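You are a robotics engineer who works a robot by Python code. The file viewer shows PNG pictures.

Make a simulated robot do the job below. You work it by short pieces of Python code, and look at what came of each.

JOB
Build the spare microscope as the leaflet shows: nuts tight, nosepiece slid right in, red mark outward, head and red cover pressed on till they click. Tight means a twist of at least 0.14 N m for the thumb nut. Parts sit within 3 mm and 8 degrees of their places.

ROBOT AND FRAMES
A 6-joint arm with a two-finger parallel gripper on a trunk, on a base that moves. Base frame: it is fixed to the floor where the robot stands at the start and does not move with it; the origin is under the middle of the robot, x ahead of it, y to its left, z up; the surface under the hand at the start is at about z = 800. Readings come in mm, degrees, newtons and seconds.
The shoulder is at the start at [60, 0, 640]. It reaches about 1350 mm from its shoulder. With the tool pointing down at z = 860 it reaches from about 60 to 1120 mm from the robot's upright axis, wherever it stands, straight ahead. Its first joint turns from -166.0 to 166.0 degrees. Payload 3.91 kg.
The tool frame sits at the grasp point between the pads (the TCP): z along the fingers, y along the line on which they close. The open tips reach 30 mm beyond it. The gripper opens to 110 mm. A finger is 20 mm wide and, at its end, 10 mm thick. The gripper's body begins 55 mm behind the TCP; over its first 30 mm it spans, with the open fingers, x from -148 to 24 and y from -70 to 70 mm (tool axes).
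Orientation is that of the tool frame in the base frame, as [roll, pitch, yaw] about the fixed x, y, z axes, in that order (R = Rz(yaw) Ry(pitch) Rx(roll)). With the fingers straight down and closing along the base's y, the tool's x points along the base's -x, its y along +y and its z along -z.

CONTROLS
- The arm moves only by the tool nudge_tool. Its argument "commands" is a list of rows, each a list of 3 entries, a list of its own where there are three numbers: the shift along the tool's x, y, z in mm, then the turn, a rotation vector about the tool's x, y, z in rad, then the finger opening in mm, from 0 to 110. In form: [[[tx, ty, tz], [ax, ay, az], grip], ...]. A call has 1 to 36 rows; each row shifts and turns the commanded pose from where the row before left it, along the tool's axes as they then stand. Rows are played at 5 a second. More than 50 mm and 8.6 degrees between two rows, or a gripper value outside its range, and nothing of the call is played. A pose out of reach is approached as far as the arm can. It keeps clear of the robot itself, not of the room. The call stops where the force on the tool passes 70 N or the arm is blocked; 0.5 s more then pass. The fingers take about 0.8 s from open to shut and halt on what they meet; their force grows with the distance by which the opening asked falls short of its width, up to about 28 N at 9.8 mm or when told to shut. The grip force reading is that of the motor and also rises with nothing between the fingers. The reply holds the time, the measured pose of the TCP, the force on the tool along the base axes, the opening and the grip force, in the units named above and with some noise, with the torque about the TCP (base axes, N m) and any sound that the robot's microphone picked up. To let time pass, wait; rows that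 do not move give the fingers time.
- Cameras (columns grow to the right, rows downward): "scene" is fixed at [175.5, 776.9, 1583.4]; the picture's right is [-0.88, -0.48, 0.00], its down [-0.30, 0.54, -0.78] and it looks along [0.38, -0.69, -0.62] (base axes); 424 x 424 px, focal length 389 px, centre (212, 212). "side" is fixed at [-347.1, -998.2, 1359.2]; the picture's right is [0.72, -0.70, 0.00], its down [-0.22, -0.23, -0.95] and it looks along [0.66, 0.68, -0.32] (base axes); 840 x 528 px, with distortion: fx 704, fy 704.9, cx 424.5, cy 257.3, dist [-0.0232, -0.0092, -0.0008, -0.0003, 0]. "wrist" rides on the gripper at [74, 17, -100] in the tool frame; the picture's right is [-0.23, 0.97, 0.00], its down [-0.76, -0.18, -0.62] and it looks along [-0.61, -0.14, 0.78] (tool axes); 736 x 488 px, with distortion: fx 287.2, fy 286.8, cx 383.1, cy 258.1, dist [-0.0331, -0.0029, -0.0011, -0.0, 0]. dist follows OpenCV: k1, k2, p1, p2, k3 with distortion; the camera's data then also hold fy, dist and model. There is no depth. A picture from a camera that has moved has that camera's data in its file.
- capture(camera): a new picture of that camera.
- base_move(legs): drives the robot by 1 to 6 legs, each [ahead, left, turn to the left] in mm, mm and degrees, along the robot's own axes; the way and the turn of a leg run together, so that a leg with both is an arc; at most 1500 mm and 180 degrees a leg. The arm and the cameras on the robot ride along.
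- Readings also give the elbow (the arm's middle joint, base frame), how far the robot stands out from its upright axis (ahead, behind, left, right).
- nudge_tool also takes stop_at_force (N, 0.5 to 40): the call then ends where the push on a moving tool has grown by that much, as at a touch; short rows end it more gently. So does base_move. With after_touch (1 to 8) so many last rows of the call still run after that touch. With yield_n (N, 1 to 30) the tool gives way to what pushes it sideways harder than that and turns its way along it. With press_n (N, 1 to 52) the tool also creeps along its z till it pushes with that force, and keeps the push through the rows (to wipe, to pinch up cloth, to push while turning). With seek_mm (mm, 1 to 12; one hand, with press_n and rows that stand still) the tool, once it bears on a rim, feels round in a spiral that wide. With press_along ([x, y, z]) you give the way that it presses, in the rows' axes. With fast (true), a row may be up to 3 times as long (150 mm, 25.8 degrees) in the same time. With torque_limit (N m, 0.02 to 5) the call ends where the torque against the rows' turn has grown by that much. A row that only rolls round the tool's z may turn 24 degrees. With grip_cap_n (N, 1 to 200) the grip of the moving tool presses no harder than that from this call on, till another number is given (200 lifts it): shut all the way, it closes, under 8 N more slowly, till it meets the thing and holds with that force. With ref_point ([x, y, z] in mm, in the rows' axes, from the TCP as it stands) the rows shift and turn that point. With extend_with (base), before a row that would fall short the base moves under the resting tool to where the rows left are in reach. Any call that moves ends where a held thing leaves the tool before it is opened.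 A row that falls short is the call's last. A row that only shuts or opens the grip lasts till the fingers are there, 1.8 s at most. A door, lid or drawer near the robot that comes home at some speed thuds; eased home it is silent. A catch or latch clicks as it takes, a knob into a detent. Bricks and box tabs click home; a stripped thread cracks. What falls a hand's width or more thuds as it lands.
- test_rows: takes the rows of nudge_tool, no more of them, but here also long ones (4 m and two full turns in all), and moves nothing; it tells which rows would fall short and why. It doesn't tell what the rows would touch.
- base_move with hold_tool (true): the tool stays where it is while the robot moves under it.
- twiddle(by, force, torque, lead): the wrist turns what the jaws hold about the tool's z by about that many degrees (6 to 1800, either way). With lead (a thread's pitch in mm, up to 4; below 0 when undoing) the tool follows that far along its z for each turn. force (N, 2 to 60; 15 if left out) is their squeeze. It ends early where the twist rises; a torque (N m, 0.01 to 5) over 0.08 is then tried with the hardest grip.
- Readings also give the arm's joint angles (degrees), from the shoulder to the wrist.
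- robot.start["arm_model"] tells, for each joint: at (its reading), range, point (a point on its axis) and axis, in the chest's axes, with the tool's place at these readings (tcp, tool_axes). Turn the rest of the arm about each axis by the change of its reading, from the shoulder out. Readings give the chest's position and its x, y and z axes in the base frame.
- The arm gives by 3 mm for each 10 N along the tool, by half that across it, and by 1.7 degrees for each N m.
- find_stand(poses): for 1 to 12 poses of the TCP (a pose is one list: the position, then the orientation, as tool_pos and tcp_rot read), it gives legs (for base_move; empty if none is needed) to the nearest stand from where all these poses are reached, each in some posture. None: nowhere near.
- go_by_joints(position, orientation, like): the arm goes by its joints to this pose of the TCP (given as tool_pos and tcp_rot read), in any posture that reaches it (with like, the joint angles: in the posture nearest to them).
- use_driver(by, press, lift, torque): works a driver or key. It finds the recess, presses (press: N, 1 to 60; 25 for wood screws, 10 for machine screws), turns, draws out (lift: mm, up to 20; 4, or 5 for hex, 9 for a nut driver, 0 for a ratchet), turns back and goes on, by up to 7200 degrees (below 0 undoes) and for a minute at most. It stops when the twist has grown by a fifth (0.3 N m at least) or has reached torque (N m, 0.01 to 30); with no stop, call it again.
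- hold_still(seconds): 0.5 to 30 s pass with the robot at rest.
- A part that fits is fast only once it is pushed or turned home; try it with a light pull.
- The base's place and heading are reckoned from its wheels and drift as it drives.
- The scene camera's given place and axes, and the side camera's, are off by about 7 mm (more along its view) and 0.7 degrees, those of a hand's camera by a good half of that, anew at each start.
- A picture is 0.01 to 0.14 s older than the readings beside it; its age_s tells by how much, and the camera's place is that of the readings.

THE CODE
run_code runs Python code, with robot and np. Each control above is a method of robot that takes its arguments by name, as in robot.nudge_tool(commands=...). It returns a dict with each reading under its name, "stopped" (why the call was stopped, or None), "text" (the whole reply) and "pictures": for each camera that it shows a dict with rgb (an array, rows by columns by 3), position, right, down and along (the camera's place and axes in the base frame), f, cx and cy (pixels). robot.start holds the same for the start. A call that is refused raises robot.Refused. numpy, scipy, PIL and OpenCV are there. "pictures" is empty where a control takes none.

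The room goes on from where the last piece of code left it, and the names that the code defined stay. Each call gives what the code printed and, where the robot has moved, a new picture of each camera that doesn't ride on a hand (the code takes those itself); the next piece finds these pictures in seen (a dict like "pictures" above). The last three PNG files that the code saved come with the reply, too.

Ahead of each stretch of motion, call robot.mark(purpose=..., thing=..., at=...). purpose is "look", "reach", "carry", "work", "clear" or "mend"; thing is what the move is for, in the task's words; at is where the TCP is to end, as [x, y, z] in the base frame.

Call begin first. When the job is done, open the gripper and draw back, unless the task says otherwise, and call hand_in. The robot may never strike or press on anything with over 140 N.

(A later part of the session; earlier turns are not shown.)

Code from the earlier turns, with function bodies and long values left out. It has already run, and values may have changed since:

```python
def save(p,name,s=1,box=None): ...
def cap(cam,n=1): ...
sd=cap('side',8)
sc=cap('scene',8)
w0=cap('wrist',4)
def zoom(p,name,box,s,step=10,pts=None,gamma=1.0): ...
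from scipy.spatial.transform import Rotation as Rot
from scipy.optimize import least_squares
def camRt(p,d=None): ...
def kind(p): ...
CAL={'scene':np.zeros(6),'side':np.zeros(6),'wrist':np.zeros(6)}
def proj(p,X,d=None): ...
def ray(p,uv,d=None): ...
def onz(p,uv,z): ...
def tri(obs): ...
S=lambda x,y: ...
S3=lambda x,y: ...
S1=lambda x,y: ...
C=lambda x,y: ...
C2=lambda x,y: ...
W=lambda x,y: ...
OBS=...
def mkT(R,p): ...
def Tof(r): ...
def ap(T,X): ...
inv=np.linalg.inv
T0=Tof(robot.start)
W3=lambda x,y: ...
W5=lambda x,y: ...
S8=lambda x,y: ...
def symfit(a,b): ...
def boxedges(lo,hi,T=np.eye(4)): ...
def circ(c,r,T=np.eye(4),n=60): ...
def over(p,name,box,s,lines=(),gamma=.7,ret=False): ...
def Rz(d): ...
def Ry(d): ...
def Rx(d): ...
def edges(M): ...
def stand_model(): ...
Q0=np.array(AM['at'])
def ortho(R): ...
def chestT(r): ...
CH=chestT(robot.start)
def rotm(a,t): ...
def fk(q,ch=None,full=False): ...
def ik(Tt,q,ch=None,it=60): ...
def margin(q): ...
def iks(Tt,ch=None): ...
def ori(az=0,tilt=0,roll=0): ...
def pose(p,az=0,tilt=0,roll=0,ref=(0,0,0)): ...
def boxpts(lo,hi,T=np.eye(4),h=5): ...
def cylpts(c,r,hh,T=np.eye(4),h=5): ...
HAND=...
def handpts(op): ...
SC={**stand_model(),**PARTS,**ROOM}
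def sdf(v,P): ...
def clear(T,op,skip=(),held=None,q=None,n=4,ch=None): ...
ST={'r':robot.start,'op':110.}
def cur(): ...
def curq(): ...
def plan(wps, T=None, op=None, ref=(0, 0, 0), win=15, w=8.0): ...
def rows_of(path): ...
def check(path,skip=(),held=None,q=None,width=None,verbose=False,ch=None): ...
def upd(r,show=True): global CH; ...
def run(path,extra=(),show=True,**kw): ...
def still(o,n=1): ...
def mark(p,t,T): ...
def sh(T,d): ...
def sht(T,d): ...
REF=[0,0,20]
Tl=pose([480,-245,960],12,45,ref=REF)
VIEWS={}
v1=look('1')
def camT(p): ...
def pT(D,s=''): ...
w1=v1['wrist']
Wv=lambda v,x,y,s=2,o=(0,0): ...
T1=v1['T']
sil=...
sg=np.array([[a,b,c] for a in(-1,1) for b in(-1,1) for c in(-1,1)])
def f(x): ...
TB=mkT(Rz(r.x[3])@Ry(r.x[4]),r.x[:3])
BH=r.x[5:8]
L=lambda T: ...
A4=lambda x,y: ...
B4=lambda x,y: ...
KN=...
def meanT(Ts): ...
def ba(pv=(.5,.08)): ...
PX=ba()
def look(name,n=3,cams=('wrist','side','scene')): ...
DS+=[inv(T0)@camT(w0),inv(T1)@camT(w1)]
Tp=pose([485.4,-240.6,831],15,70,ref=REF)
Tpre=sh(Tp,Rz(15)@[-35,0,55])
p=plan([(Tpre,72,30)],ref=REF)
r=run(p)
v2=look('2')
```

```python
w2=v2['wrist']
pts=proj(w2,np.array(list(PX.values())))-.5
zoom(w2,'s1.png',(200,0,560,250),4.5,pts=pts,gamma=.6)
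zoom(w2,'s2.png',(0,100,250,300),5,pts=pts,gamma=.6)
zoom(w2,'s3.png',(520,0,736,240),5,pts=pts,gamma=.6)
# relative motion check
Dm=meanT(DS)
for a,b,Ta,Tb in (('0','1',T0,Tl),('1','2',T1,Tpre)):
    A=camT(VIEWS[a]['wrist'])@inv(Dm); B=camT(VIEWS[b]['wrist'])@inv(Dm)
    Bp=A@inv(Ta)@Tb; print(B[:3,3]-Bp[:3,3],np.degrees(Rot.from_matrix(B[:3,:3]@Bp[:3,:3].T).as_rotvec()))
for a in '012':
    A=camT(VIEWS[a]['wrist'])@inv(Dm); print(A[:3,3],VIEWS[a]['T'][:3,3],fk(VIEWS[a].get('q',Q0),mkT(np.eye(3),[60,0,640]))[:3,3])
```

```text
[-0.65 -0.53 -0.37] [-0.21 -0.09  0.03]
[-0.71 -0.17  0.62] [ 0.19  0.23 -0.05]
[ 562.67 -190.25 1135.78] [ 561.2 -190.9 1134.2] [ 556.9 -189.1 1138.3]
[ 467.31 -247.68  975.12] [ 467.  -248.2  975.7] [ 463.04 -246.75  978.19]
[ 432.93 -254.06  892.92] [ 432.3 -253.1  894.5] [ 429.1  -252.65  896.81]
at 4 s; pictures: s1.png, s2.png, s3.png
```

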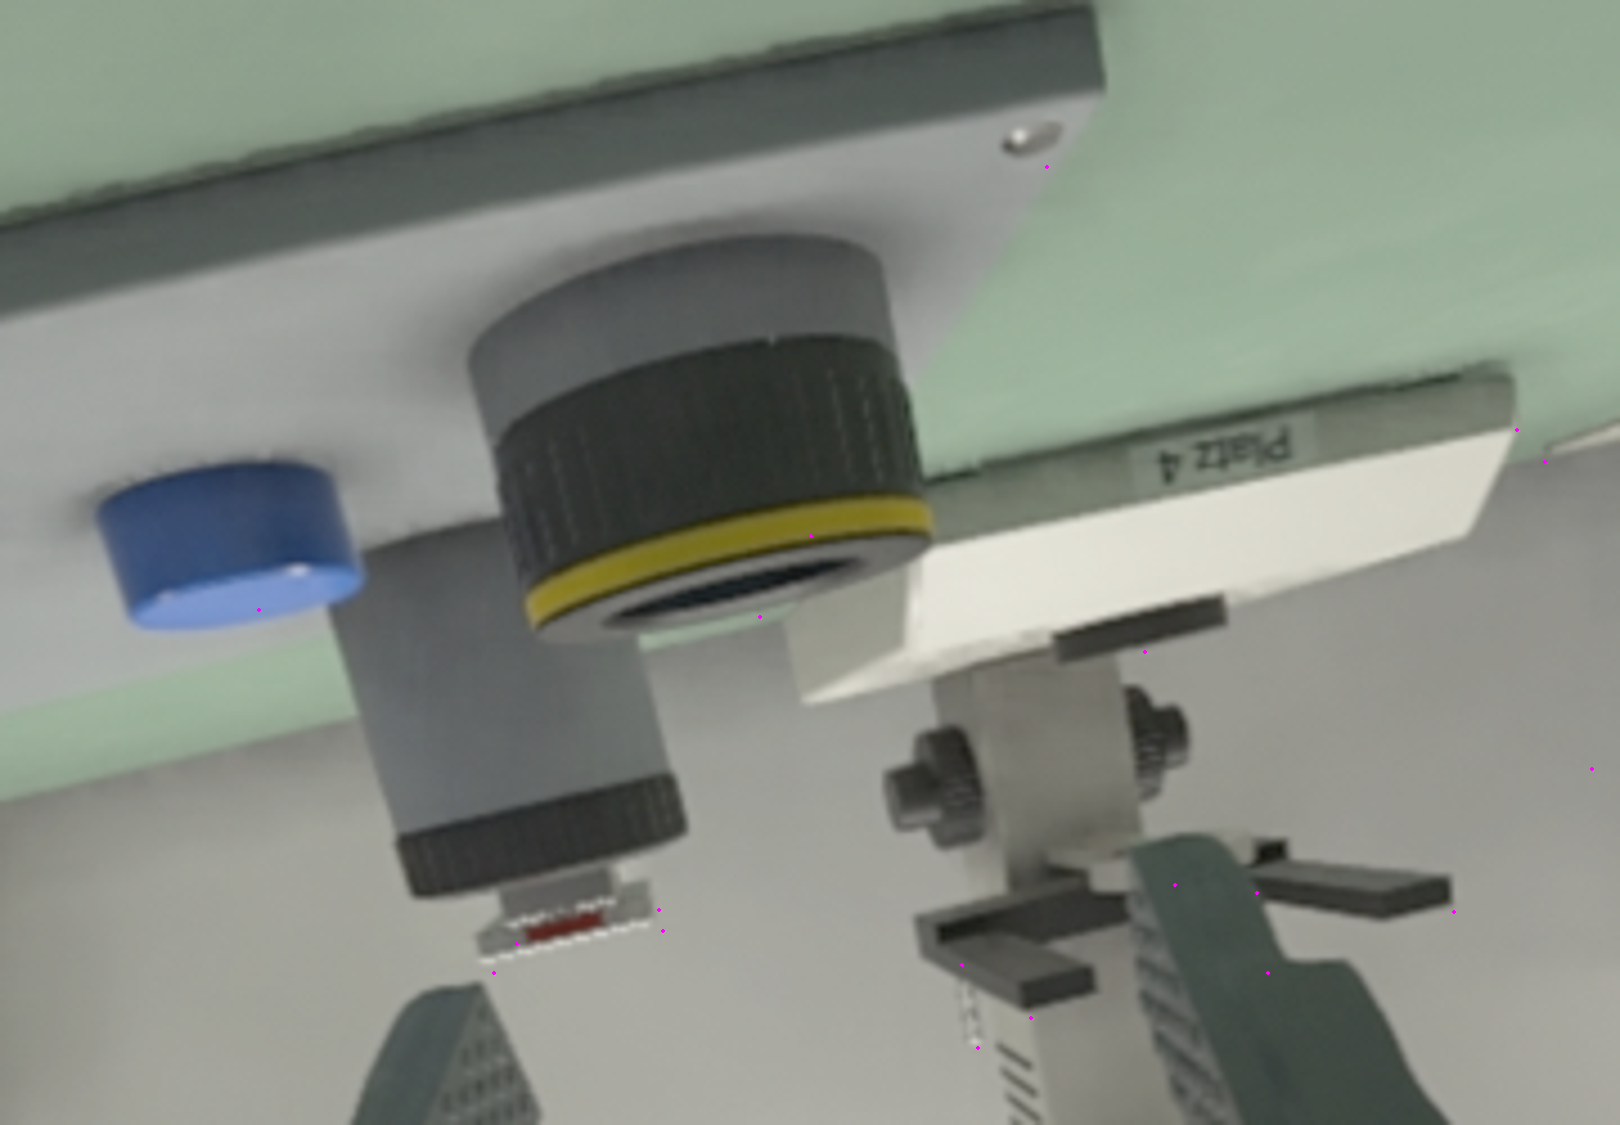

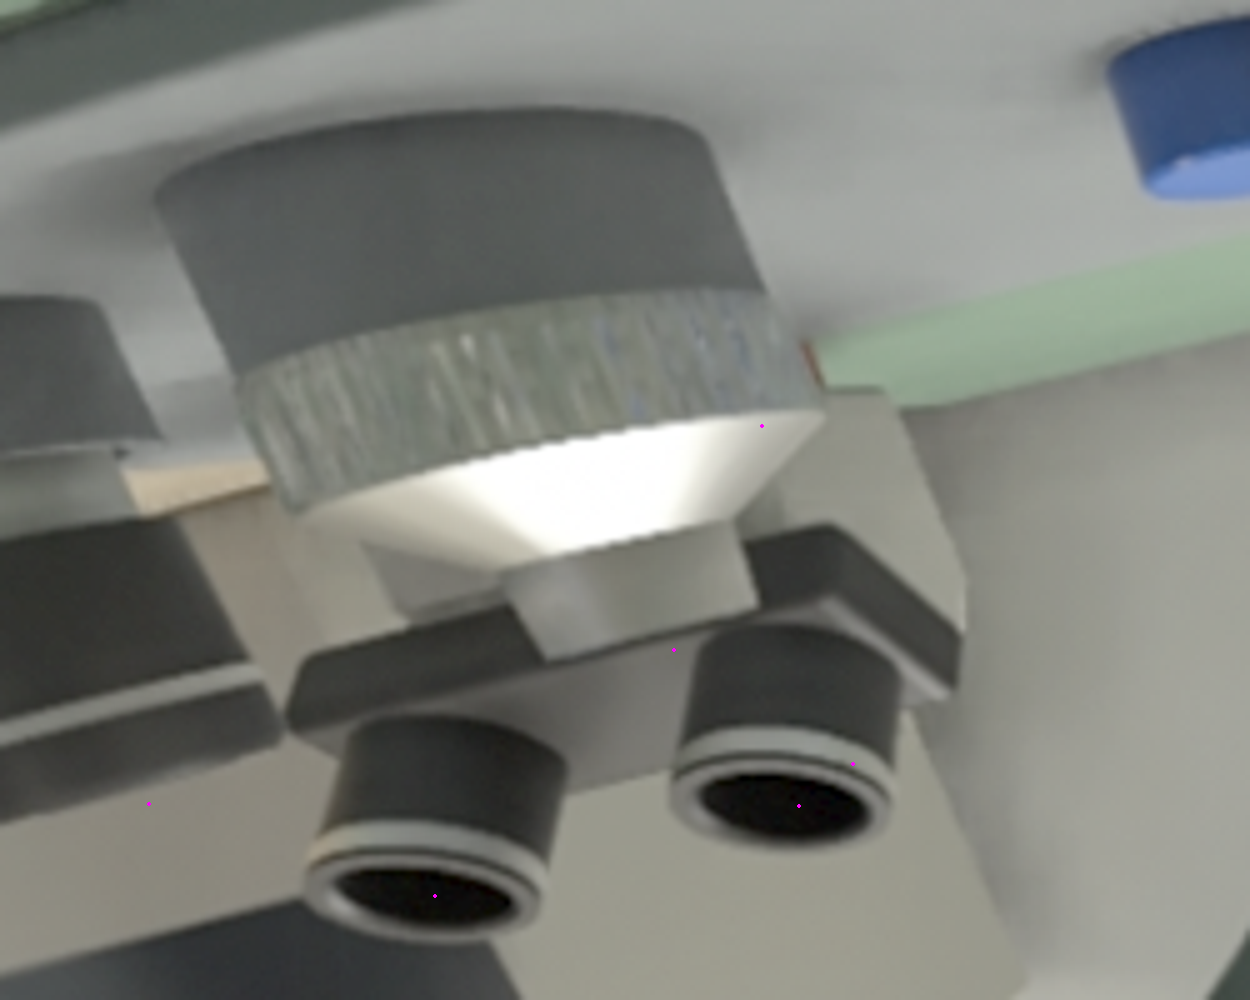

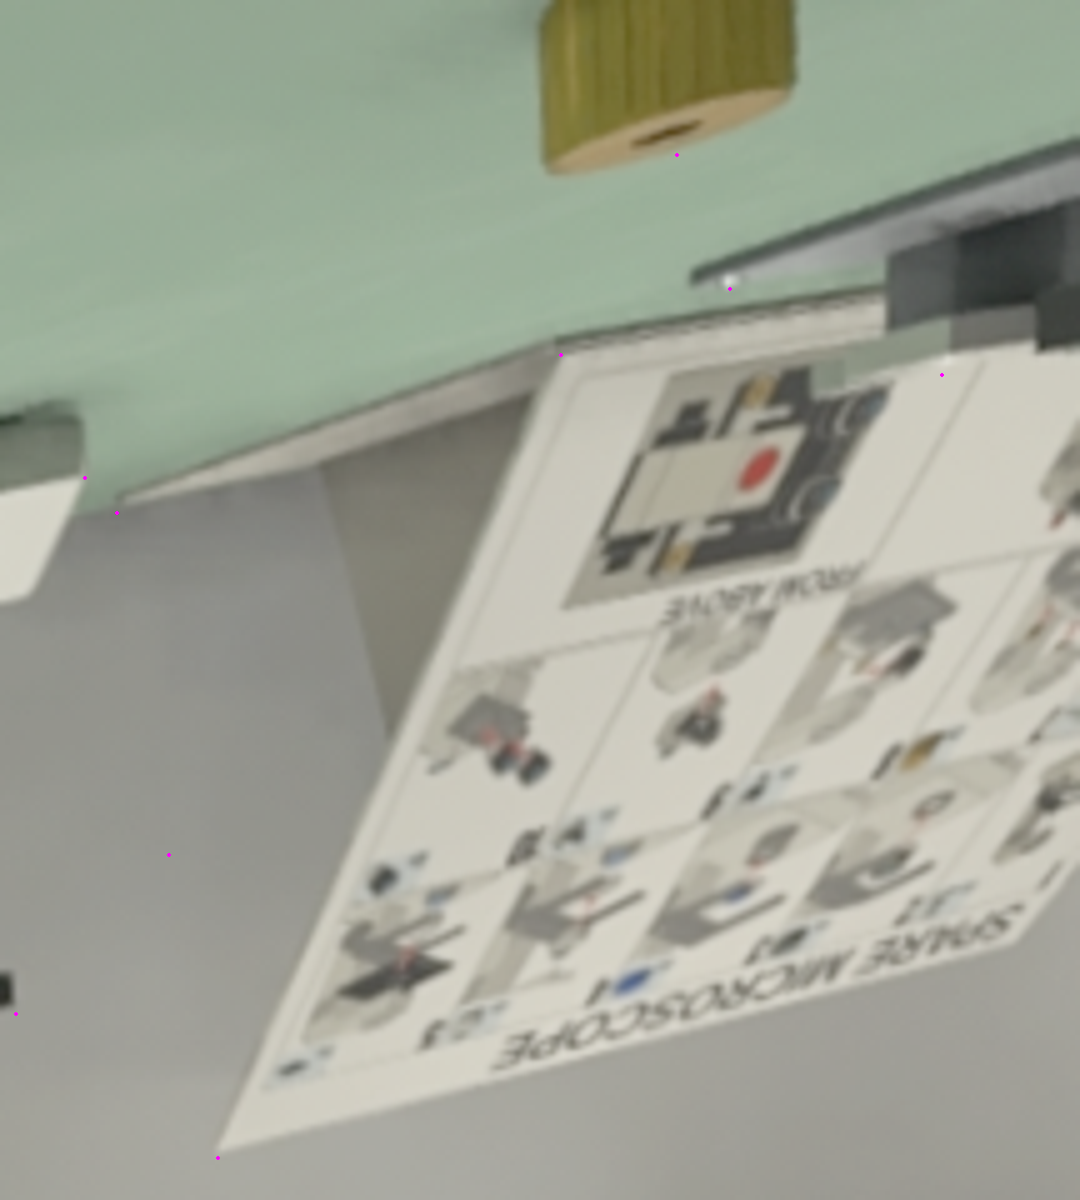

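```python
A=lambda x,y:Wv('2',x,y,4.5,(200,0)); B=lambda x,y:Wv('2',x,y,5,(0,100)); Cc=lambda x,y:Wv('2',x,y,5,(520,0))
for k,o in {'scr1':A(1033,139),'coll':A(738,590),'blue':A(247,598),'npFL':A(655,922),'npFR':A(481,963),'bring':A(1145,643),'forkRo':A(1026,1011),'forkLo':A(1452,903),'studRt':A(975,1046),'baseFL':A(1516,428),
  'cond':B(655,634),'tube1':B(785,806),'tube2':B(426,896),'nut1':Cc(667,133),'scr7':Cc(729,281),'leafBR':Cc(557,349),'leafTR':Cc(215,1153),'leafB':Cc(116,503)}.items(): OBS[k].append(o)
KN+=[(A(483,983),'2',[10,-35.8,30]),(A(1128,849),'2',[10,35.8,30]),(Wv('2',641,494),'2',[-10,-35.8,30])]
def retool():
    global Dm
    Dm=meanT(DS)
    for n,v in VIEWS.items():
        if 'wrist' in v: v.setdefault('Tread',v['T']); v['T']=camT(v['wrist'])@inv(Dm)
retool()
PX=ba((.3,.05))
for k in PX: print(k,PX[k],np.abs(tri(OBS[k])[1]).max().round(2))
```

```text
scene [-1.24 -0.09  4.95] [ 0.3  -0.08 -0.55]
side [0.78 0.86 6.68] [0.25 0.08 0.11]
wrist [ 0.11 -3.5   1.19] [-0.1  -0.07 -0.26]
[-0.61 -0.42]
[[-0.14  0.06  0.   -0.04 -0.02  0.  ]
 [-0.08  0.01 -0.1   0.02  0.02 -0.05]
 [ 0.29 -0.1   0.1   0.01  0.    0.03]]
scr1 [ 451.48 -209.37  807.55] 0.56
scr2 [ 466.16 -537.37  807.65] 0.29
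scr3 [ 645.69 -200.12  807.64] 0.9
coll [ 486.69 -241.18  837.04] 1.05
blue [ 517.19 -303.98  820.7 ] 0.54
cond [ 493.78 -381.44  857.78] 0.48
eye1 [ 496.36 -446.8   859.95] 0.12
eye2 [ 499.73 -506.59  859.98] 0.23
port [ 643.52 -454.25  892.39] 0.49
red [ 717.23 -482.99  814.5 ] 0.56
tube1 [ 573.46 -425.48  889.28] 1.04
tube2 [ 576.8  -490.43  889.33] 1.28
studLt [788.39 -26.67 976.44] 0.03
studLb [788.61 -26.97 943.89] 0.05
studRt [ 788.51 -147.61  977.04] 0.59
studRb [ 790.66 -147.18  943.94] 0.31
bring [722.2  -87.96 848.72] 0.88
nut1 [464.72 -74.38 815.22] 0.38
nut2 [416.4   97.17 815.23] 0.19
sthR [544.29 162.87 835.4 ] 0.19
sthL [538.39 282.95 835.48] 0.07
stc [475.47 220.   835.47] 0.08
barR [588.92 164.61 832.29] 0.62
barL [583.12 284.51 832.52] 0.18
scr5 [402.44 299.99 803.66] 0.07
scr6 [410.07 133.1  803.93] 0.03
scr7 [619.52 142.01 803.7 ] 0.5
stFL [412.04 289.83 835.41] 0.2
stFR [418.98 142.43 835.37] 0.07
hring [ 722.58  -88.29 1110.74] 0.14
cring [722.31 -88.58 922.81] 0.19
baseFL [654.01  -5.99 816.22] 0.42
armTL [ 691.12  -60.   1099.72] 0.49
armTR [ 691.26 -117.86 1098.26] 0.26
forkRo [ 679.65 -157.59  943.33] 1.3
forkLo [677.94 -19.12 943.58] 0.65
npFL [ 582.65 -259.01  883.33] 0.95
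npFR [ 584.56 -294.67  883.38] 1.0
npBR [ 632.28 -291.93  883.38] 0.7
npBL [ 630.3  -257.29  883.27] 0.65
leafBR [685.41 169.31 802.61] 0.29
leafTR [ 835.02  176.99 1065.02] 0.21
leafB [879.65 180.55 801.87] 0.64
at 4 s; pictures: none, as the robot has not moved
```

```python
for k,v in list(SC.items()):
    SC[k]=v[:-1]+(sh(v[-1],[1.5,0,-1.5]),)
def upd(r,show=True):
    global CH,Dm
    ST['r']=r
    if 'chest axes' in r: CH=chestT(r)
    p=robot.capture(camera='wrist')['pictures']['wrist']; ST['w']=p
    DS.append(inv(Tof(r))@camT(p)); Dm=meanT(DS); T=cur()
    if show: print('t',r['t'],'pos',T[:3,3].round(1),'rot',r['tcp_rot'],'F',r['ft_force'],'M',r['moment'],'op',r['opening'],r['gripper_force'],'stop:',r['stopped'],{k:v for k,v in r.items() if k not in robot.start and not k.startswith('joints allow')})
    return r
def cur(): return camT(ST['w'])@inv(Dm)
ST['w']=w2
def look(name,n=3,cams=('wrist','side','scene')):
    d={c:cap(c,n) for c in cams}; d['wrist']['name']=name; ST['w']=d['wrist']; d['T']=cur(); d['op']=ST['r']['opening']; d['q']=curq(); VIEWS[name]=d
    return d
Tp=pose([486.7,-241.2,829.5],15,70,ref=REF)
p=plan([(sh(Tp,Rz(15)@[-8,0,10]),68,22),(Tp,68,12)],ref=REF); check(p,['coll'])
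r=run(p); pT(Tp)
v3=look('3'); 
over(v3['wrist'],'w.png',(200,80,560,330),4,[circ([486.7,-241.2,z],25.5) for z in (817,837)])
```

```text
rows 5 ikerr 0.0001 jointmargin 4 maxdq 3 qend [  53.  -12.    0.  143.   88.   61. -126.] [(8.9, 5, 'fL', 'collH'), (9.1, 5, 'fR', 'blue'), (10.4, 5, 'fR', 'collH'), (11.2, 5, 'fL', 'tray'), (11.2, 5, 'fR', 'tray'), (15.2, 5, 'fL', 'table')]
t 5.9 pos [ 468.6 -245.1  836. ] rot [-179.7, 70.3, -165.0] F [0.5, -1.0, -1.0] M [-0.01, 0.0, -0.02] op 68.1 0.0 stop: None {}
 [ 468.55 -246.06  836.34] [-180.   70. -165.]
at 6 s; pictures: scene, side, w.png
```

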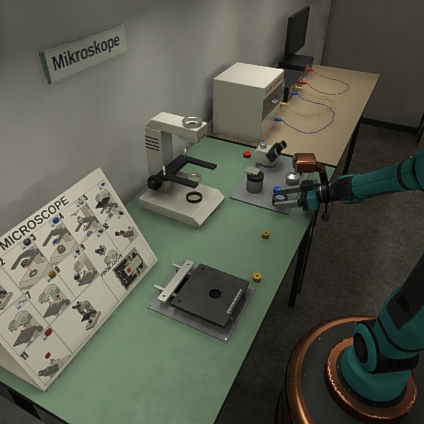

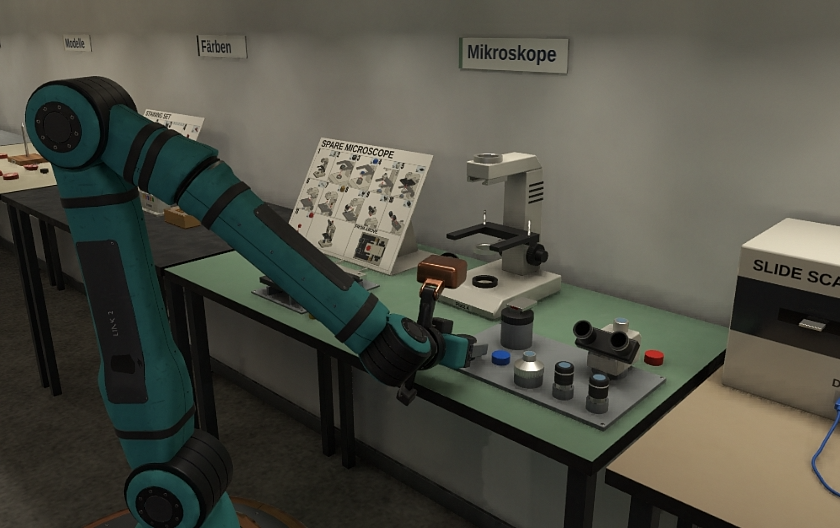

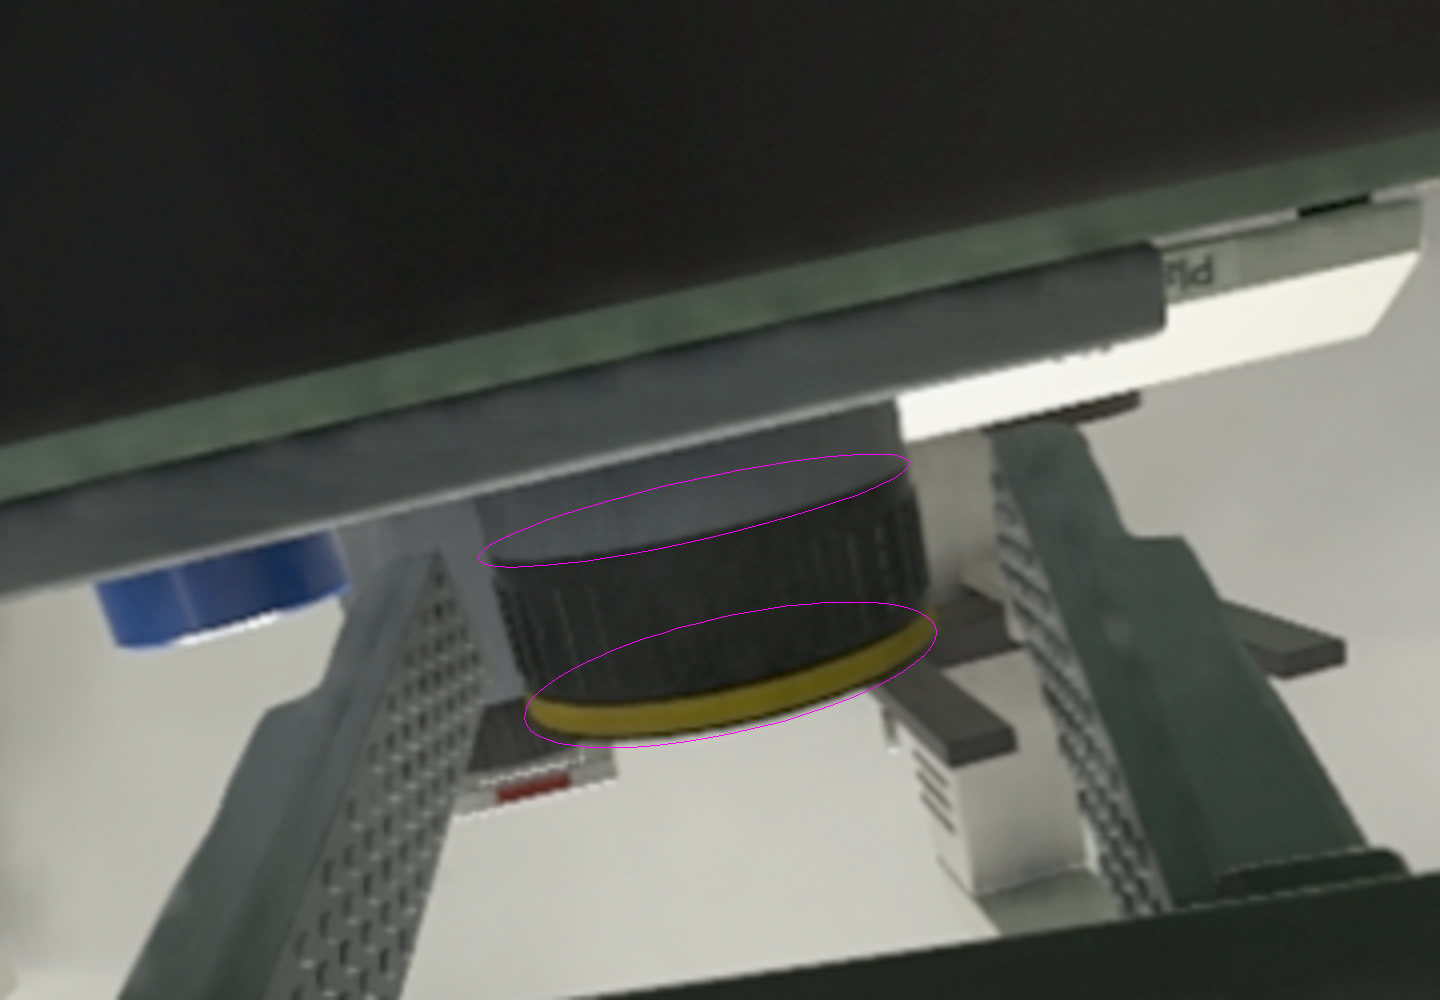

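```python
def step(T,op,extra=(),**kw): return run([(cur(),0),(T,op)],extra,**kw)
step(Tp,58,still(0,2))
G=inv(cur())@mkT(np.eye(3),[486.7,-241.2,817]); print(G[:3,3])
v=look('4',cams=('wrist',))
over(v['wrist'],'w.png',(200,80,560,330),4,[circ([486.7,-241.2,z],25) for z in (817,837)]+boxedges([-10,25,0],[10,35,30],cur())+boxedges([-10,-35,0],[10,-25,30],cur()))
```

```text
t 6.9 pos [ 468.6 -246.6  837.2] rot [179.7, 69.9, -164.9] F [0.5, 0.8, 1.5] M [0.08, 0.01, -0.03] op 48.5 27.9 stop: None {'mean force': [0.53, 1.92, 0.5]}
[12.46  0.37 24.67]
at 7 s; pictures: scene, side, w.png
```

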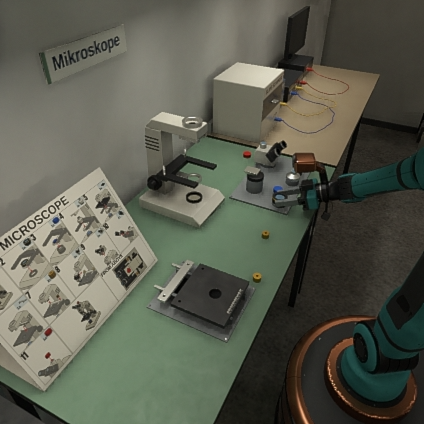

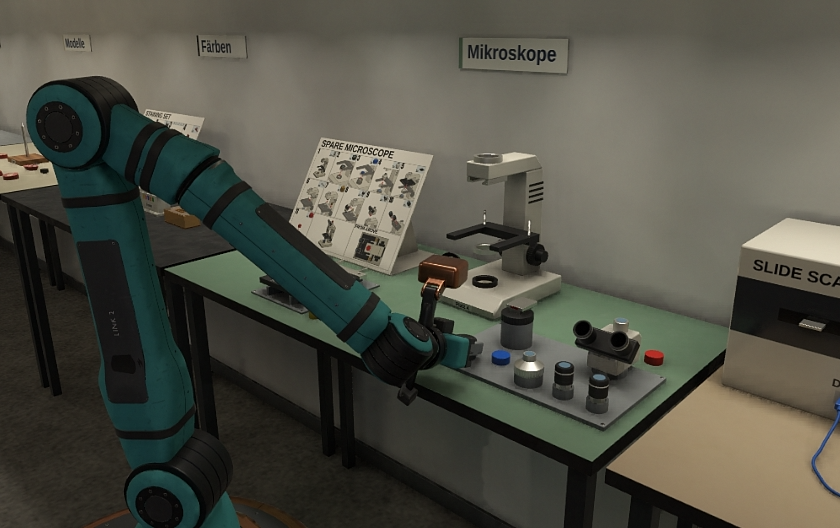

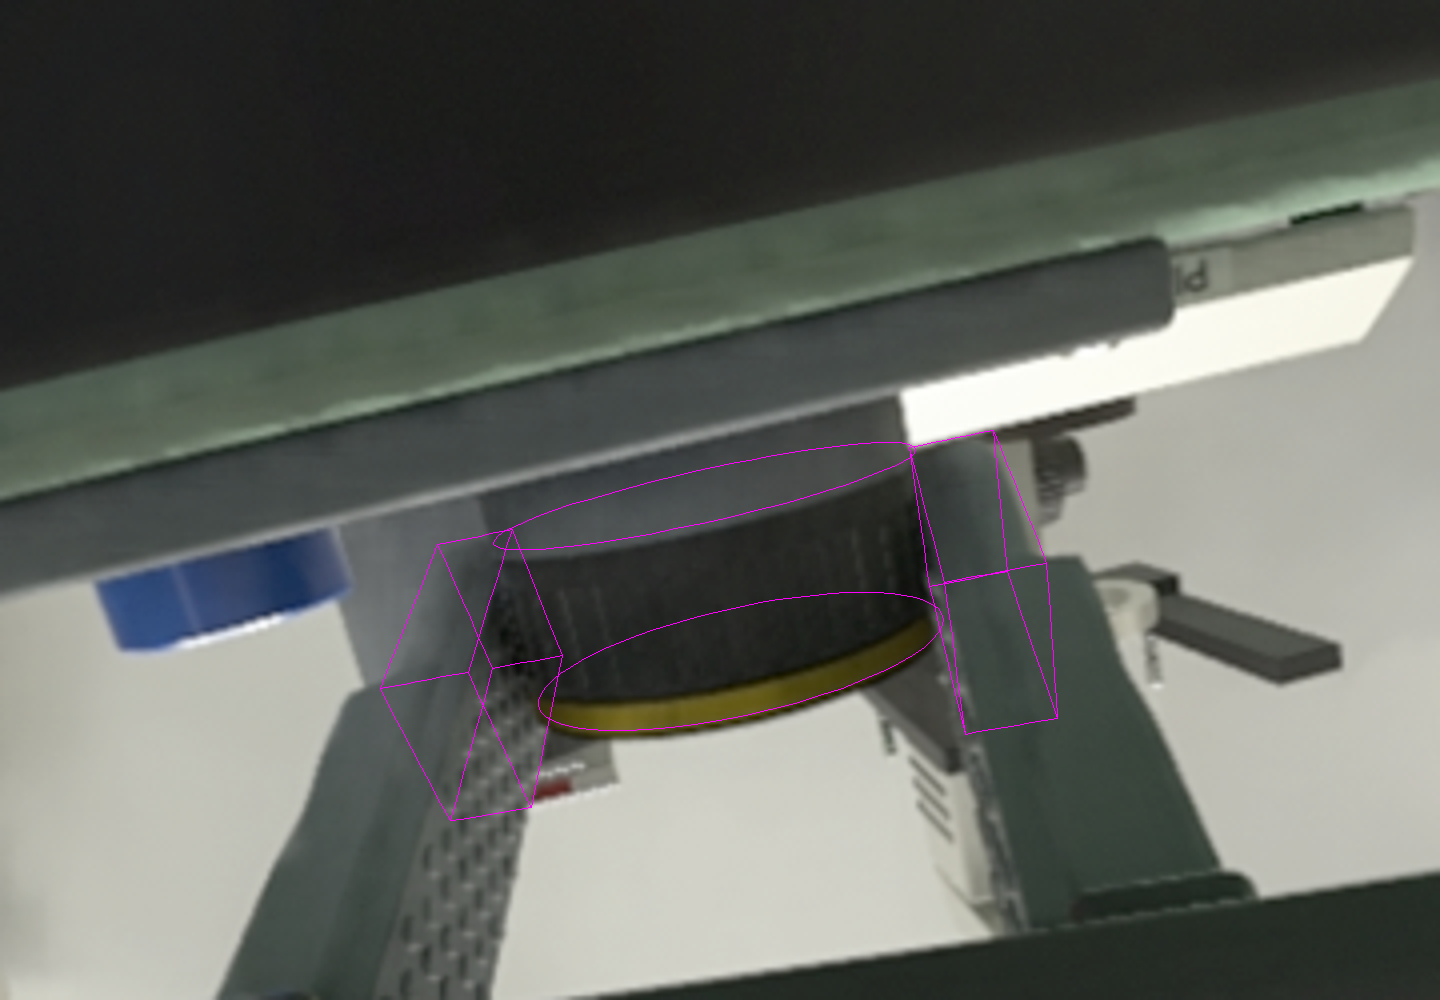

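```python
LOG=[]
def dT(A,B): return np.r_[B[:3,3]-A[:3,3],np.degrees(Rot.from_matrix(B[:3,:3]@A[:3,:3].T).as_rotvec())]
def addT(A,d): return mkT(Rot.from_rotvec(np.radians(d[3:])).as_matrix()@A[:3,:3],A[:3,3]+d[:3])
ST['T']=meanT([cur(),Tof(ST['r']),Tp,VIEWS['3']['T']]); ST['P']=.2
def cur(): return ST['T'].copy()
def upd(r,show=True,rel=None):
    global CH,Dm
    ST['r']=r
    if 'chest axes' in r: CH=chestT(r)
    p=robot.capture(camera='wrist')['pictures']['wrist']; ST['w']=p
    DS.append(inv(Tof(r))@camT(p)); Dm=meanT(DS)
    Z=meanT([Tof(r),camT(p)@inv(Dm)]); LOG.append((rel,Tof(r),camT(p),curq(),r['stopped']))
    inn=None
    if rel is None or r['stopped']: ST['T']=Z; ST['P']=.35
    else:
        Tp_=ST['T']@rel; inn=dT(Tp_,Z); P=ST['P']+.01+min(.3,(np.linalg.norm(rel[:3,3])/400)**2)
        if np.linalg.norm(inn[:3])>2.5: P+=4
        K=P/(P+.35); ST['T']=addT(Tp_,K*inn); ST['P']=(1-K)*P
    if show: print('t',r['t'],'pos',cur()[:3,3].round(1),'inn',inn,'F',r['ft_force'],'M',r['moment'],'op',r['opening'],r['gripper_force'],'stop:',r['stopped'],{k:v for k,v in r.items() if k not in robot.start and not k.startswith('joints allow')})
    return r
def run(path,extra=(),show=True,**kw):
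    rows=rows_of(path)+list(extra)
    for i in range(0,len(rows),36):
        rr=rows[i:i+36]; rel=np.eye(4)
        for t,a,o in rr: rel=rel@mkT(Rot.from_rotvec(a).as_matrix(),t)
        if any(k in kw for k in('press_n','yield_n')): rel=None
        r=robot.nudge_tool(commands=rr,**kw); ST['op']=rr[-1][2]; upd(r,show,rel)
        if r['stopped']: break
    return r
def setcam(p,T):
    Cm=T@Dm; p['position']=Cm[:3,3];p['right']=Cm[:3,0];p['down']=Cm[:3,1];p['along']=Cm[:3,2]
def look(name,n=3,cams=('wrist','side','scene')):
    d={c:cap(c,n) for c in cams}; d['wrist']['name']=name; d['T']=cur(); setcam(d['wrist'],d['T']); d['op']=ST['r']['opening']; d['q']=curq(); VIEWS[name]=d
    return d
G=inv(cur())@mkT(Rz(15),[486.7,-241.2,817]); print(G[:3,3])
held=ap(G,np.vstack([cylpts([0,0,0],25,20),cylpts([0,0,-10],19,10)]))
SC.pop('coll')
at=lambda p,az=0:mkT(Rz(az),p)@inv(G)
mark('carry','lamp lens',at([722,-88.2,848]))
T=cur()
p=plan([(sh(T,[0,0,32]),0,16),(at([520,-195,892],10),0,40),(at([600,-105,895],2),0,40),(at([655,-88.2,882]),0,30)],ref=REF); check(p,['collH','tray'],held,width=50)
r=run(p)
v=look('5'); save(v['wrist'],'w.png',2)
```

```text
[11.89 -0.33 24.39]
rows 11 ikerr 0.0001 jointmargin 4 maxdq 11 qend [  13.  -13.    0.  136.  134.   17. -140.] [(5.5, 0, 'held', 'table'), (15.3, 0, 'fR', 'table'), (15.4, 0, 'fL', 'table'), (16.3, 0, 'cam', 'table'), (18.1, 11, 'held', 'cring'), (18.2, 0, 'fR', 'blue')]
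t 9.6 pos [636.5 -87.  901.7] inn [ 0.55  1.64  0.42 -0.07  0.16  0.25] F [-0.1, 0.1, -1.1] M [0.02, 0.04, 0.02] op 48.5 28.0 stop: None {}
at 10 s; pictures: scene, side, w.png
```

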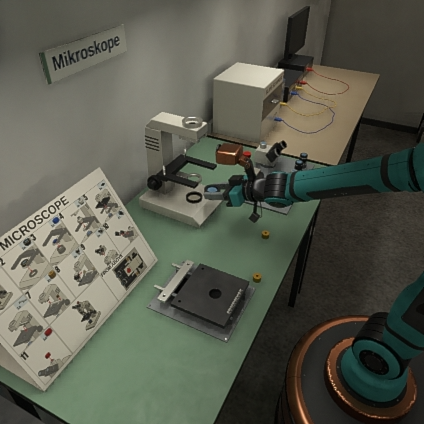

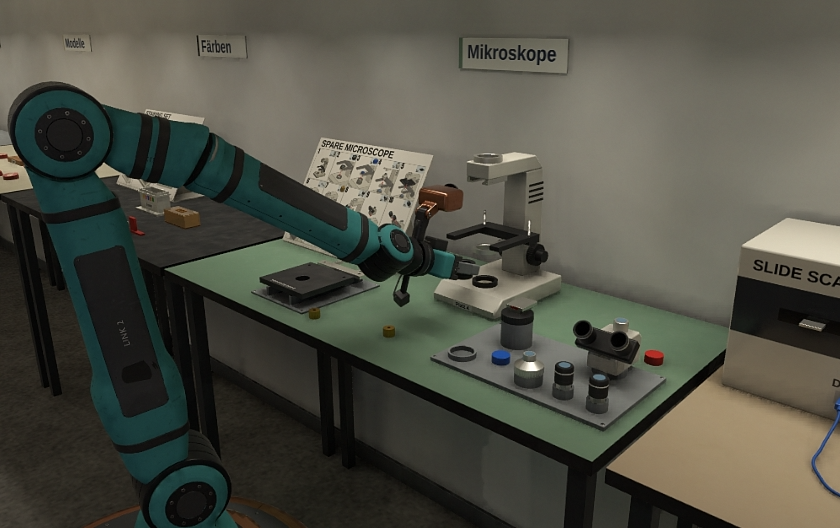

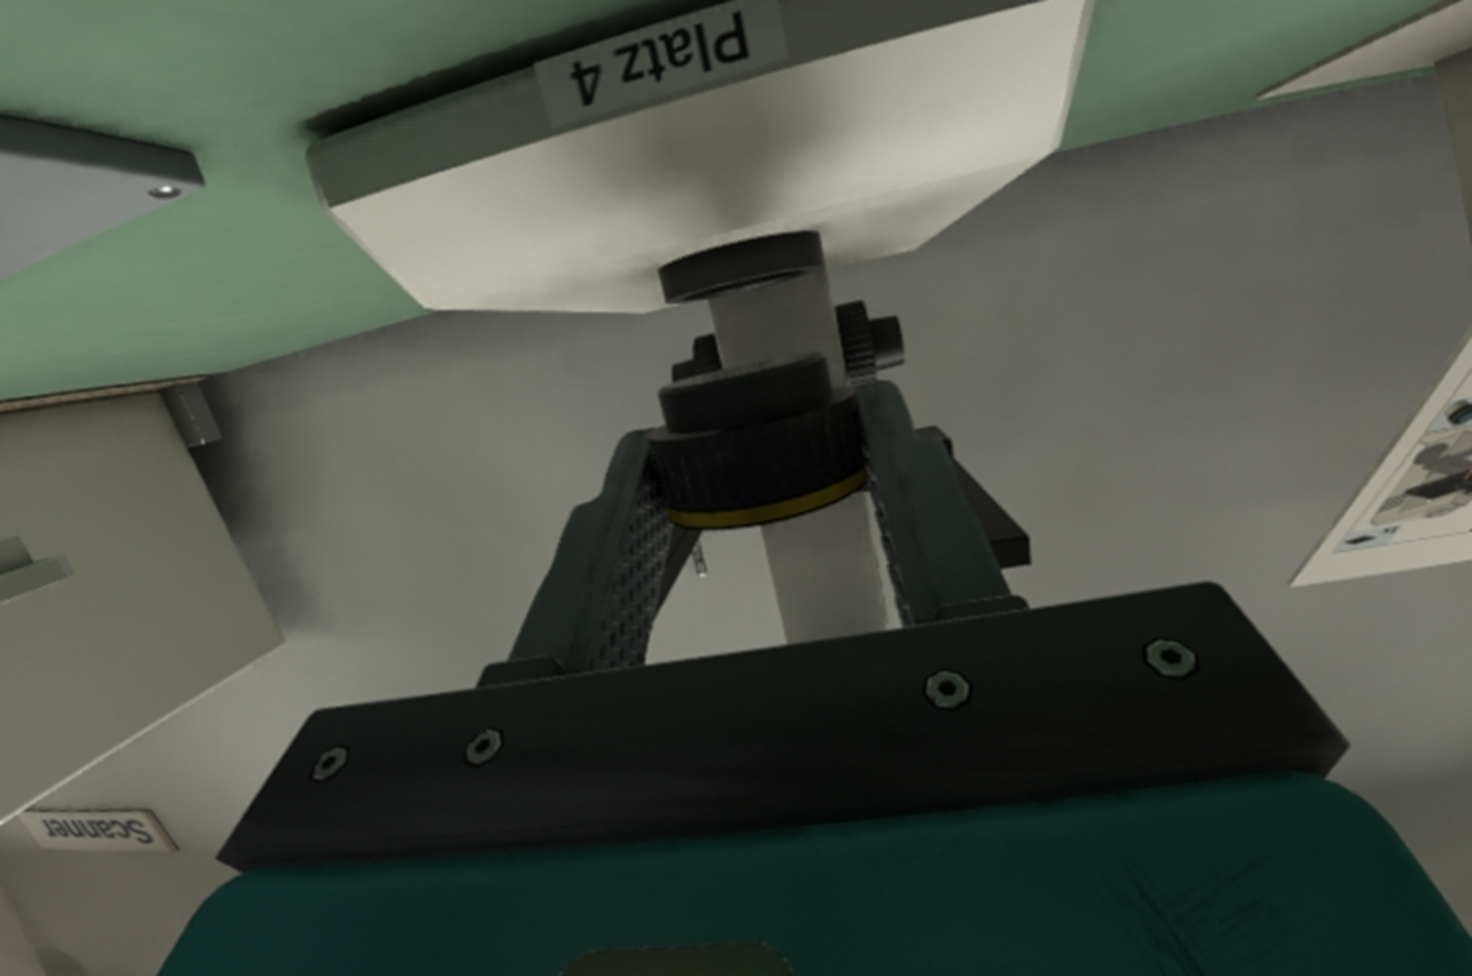

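```python
T=cur()
L=[circ([0,0,z],r_,T@G) for z,r_ in ((0,25),(20,25),(0,20),(-9,20))]+[circ([722,-88.2,z],25.5) for z in (838,848)]
over(v['wrist'],'s1.png',(300,100,470,280),7,L,gamma=.5)
over(v['side'],'s2.png',(440,240,520,300),14,L,gamma=.5)
over(v['scene'],'s3.png',(175,170,235,215),18,L,gamma=.5)
```

```text
at 10 s; pictures: s1.png, s2.png, s3.png
```

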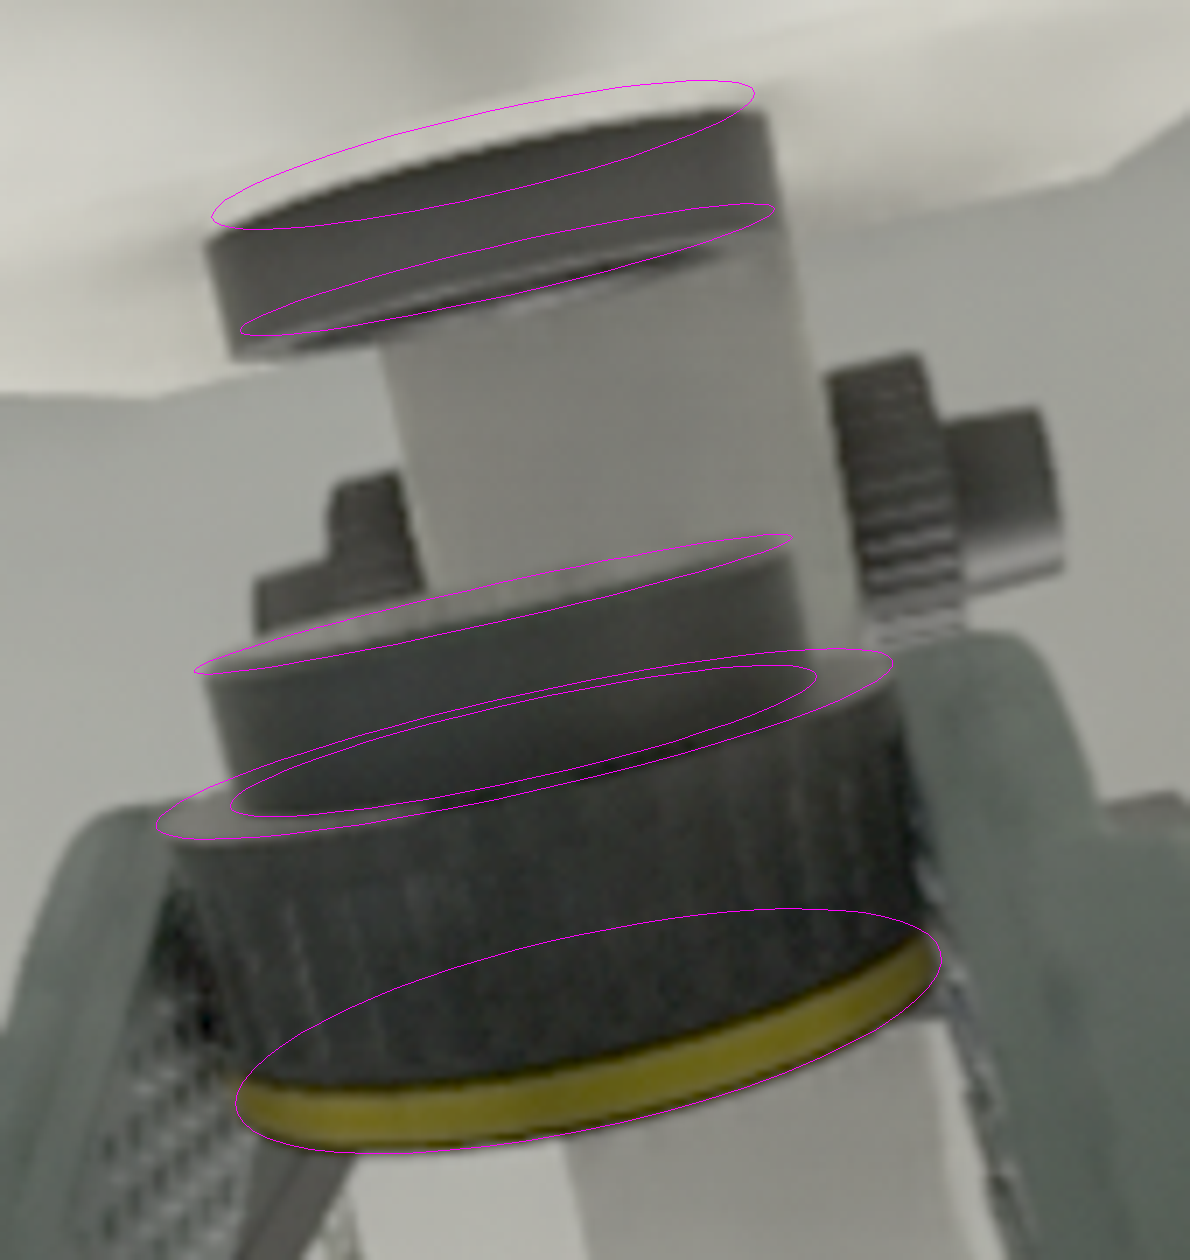

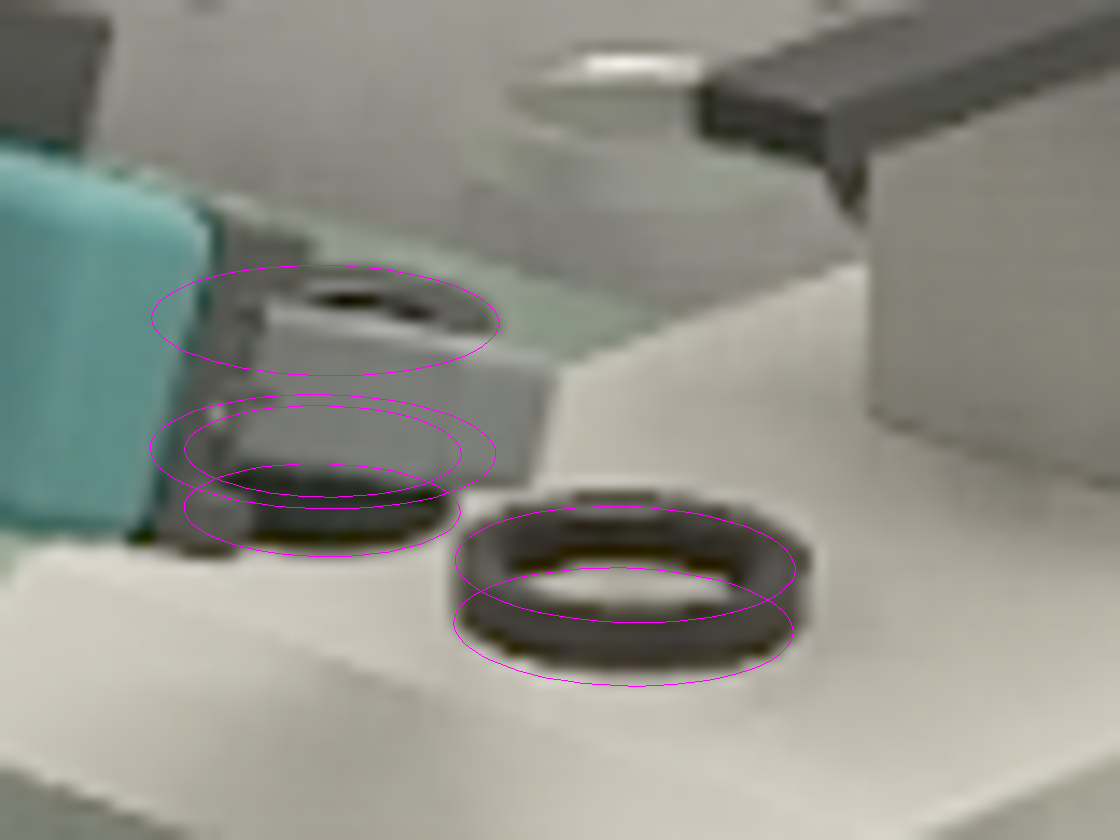

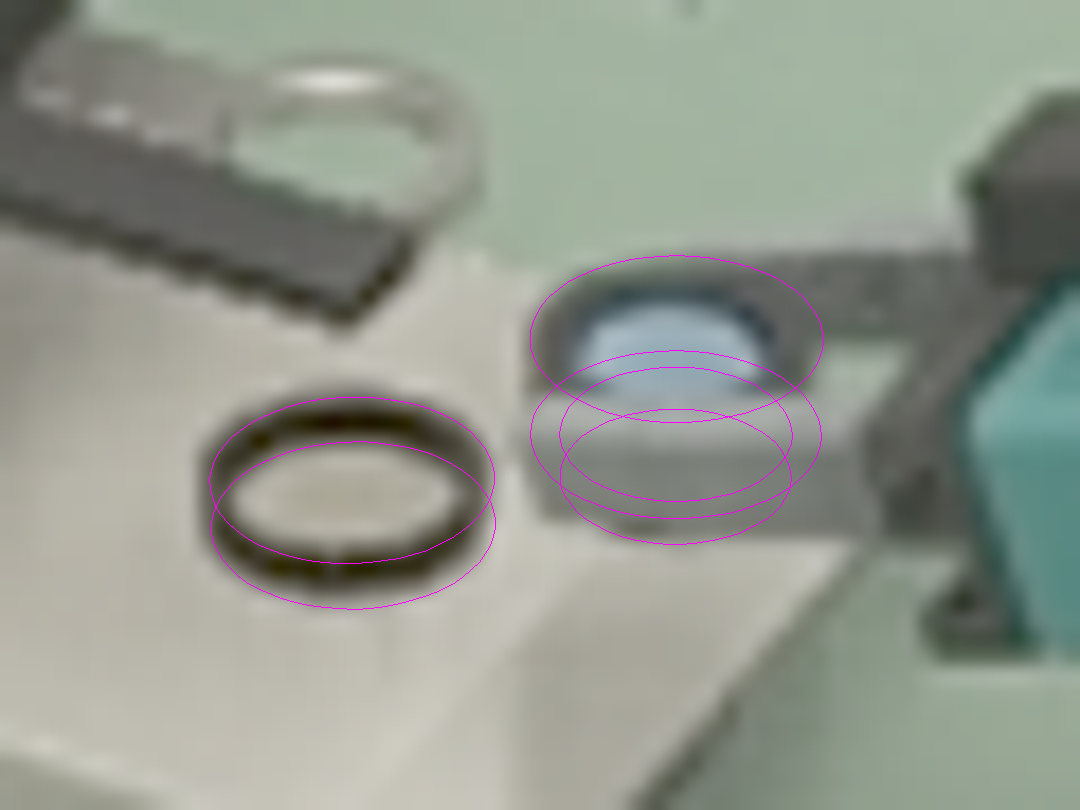

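```python
TM=mkT(Rz(0.3),[722.7,-88.4,802.5])
SC.update(stand_model()); SC['bring']=('c',[0,0,38],26.5,10,TM); SC['base']=('b',[-44,-83,0],[160,83,38],TM)
AX=np.array([722.7,-88.4,0])
p=plan([(at(AX+[-20,0,868]),0,25),(at(AX+[0,0,866]),0,15),(at(AX+[0,0,862]),0,6)],ref=REF,win=10); check(p,[],held,width=50)
r=run(p)
p=plan([(at(AX+[0,0,859]),0,3),(at(AX+[0,0,849]),0,3)],win=3)
r=run(p,stop_at_force=4); print(ap(cur()@G,[0,0,0]))
v=look('6'); T=cur()
L=[circ([0,0,z],r_,T@G) for z,r_ in ((0,25),(20,25))]+[circ(AX+[0,0,z],26.5) for z in (840.5,850.3)]
over(v['wrist'],'s1.png',(280,130,490,300),6,L,gamma=.5)
```

```text
rows 5 ikerr 0.0001 jointmargin 11 maxdq 4 qend [  11.   -5.    0.  131.  145.   19. -151.] [(1.5, 5, 'held', 'bring'), (11.3, 5, 'fR', 'bring'), (11.4, 5, 'fL', 'bring'), (11.5, 5, 'held', 'base'), (13.6, 1, 'held', 'cring'), (15.1, 3, 'box', 'railL')]
t 11.2 pos [703.9 -88.7 880.9] inn [ 0.12 -1.49 -1.47 -0.09  0.18  0.32] F [-0.2, 1.0, -0.9] M [0.03, -0.02, 0.02] op 48.5 28.0 stop: None {}
t 13.0 pos [702.9 -87.  869.4] inn None F [0.7, -0.6, 0.4] M [0.01, -0.03, -0.01] op 48.5 28.3 stop: stopped in row 5: the force on the tool changed by as much as was asked; the commanded pose now lies on the row's line, as far along as the tool got {'stopped in row 5': "the force on the tool changed by as much as was asked; the commanded pose now lies on the row's line, as far along as the tool got"}
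[721.76 -87.4  849.85]
at 13 s; pictures: scene, side, s1.png
```

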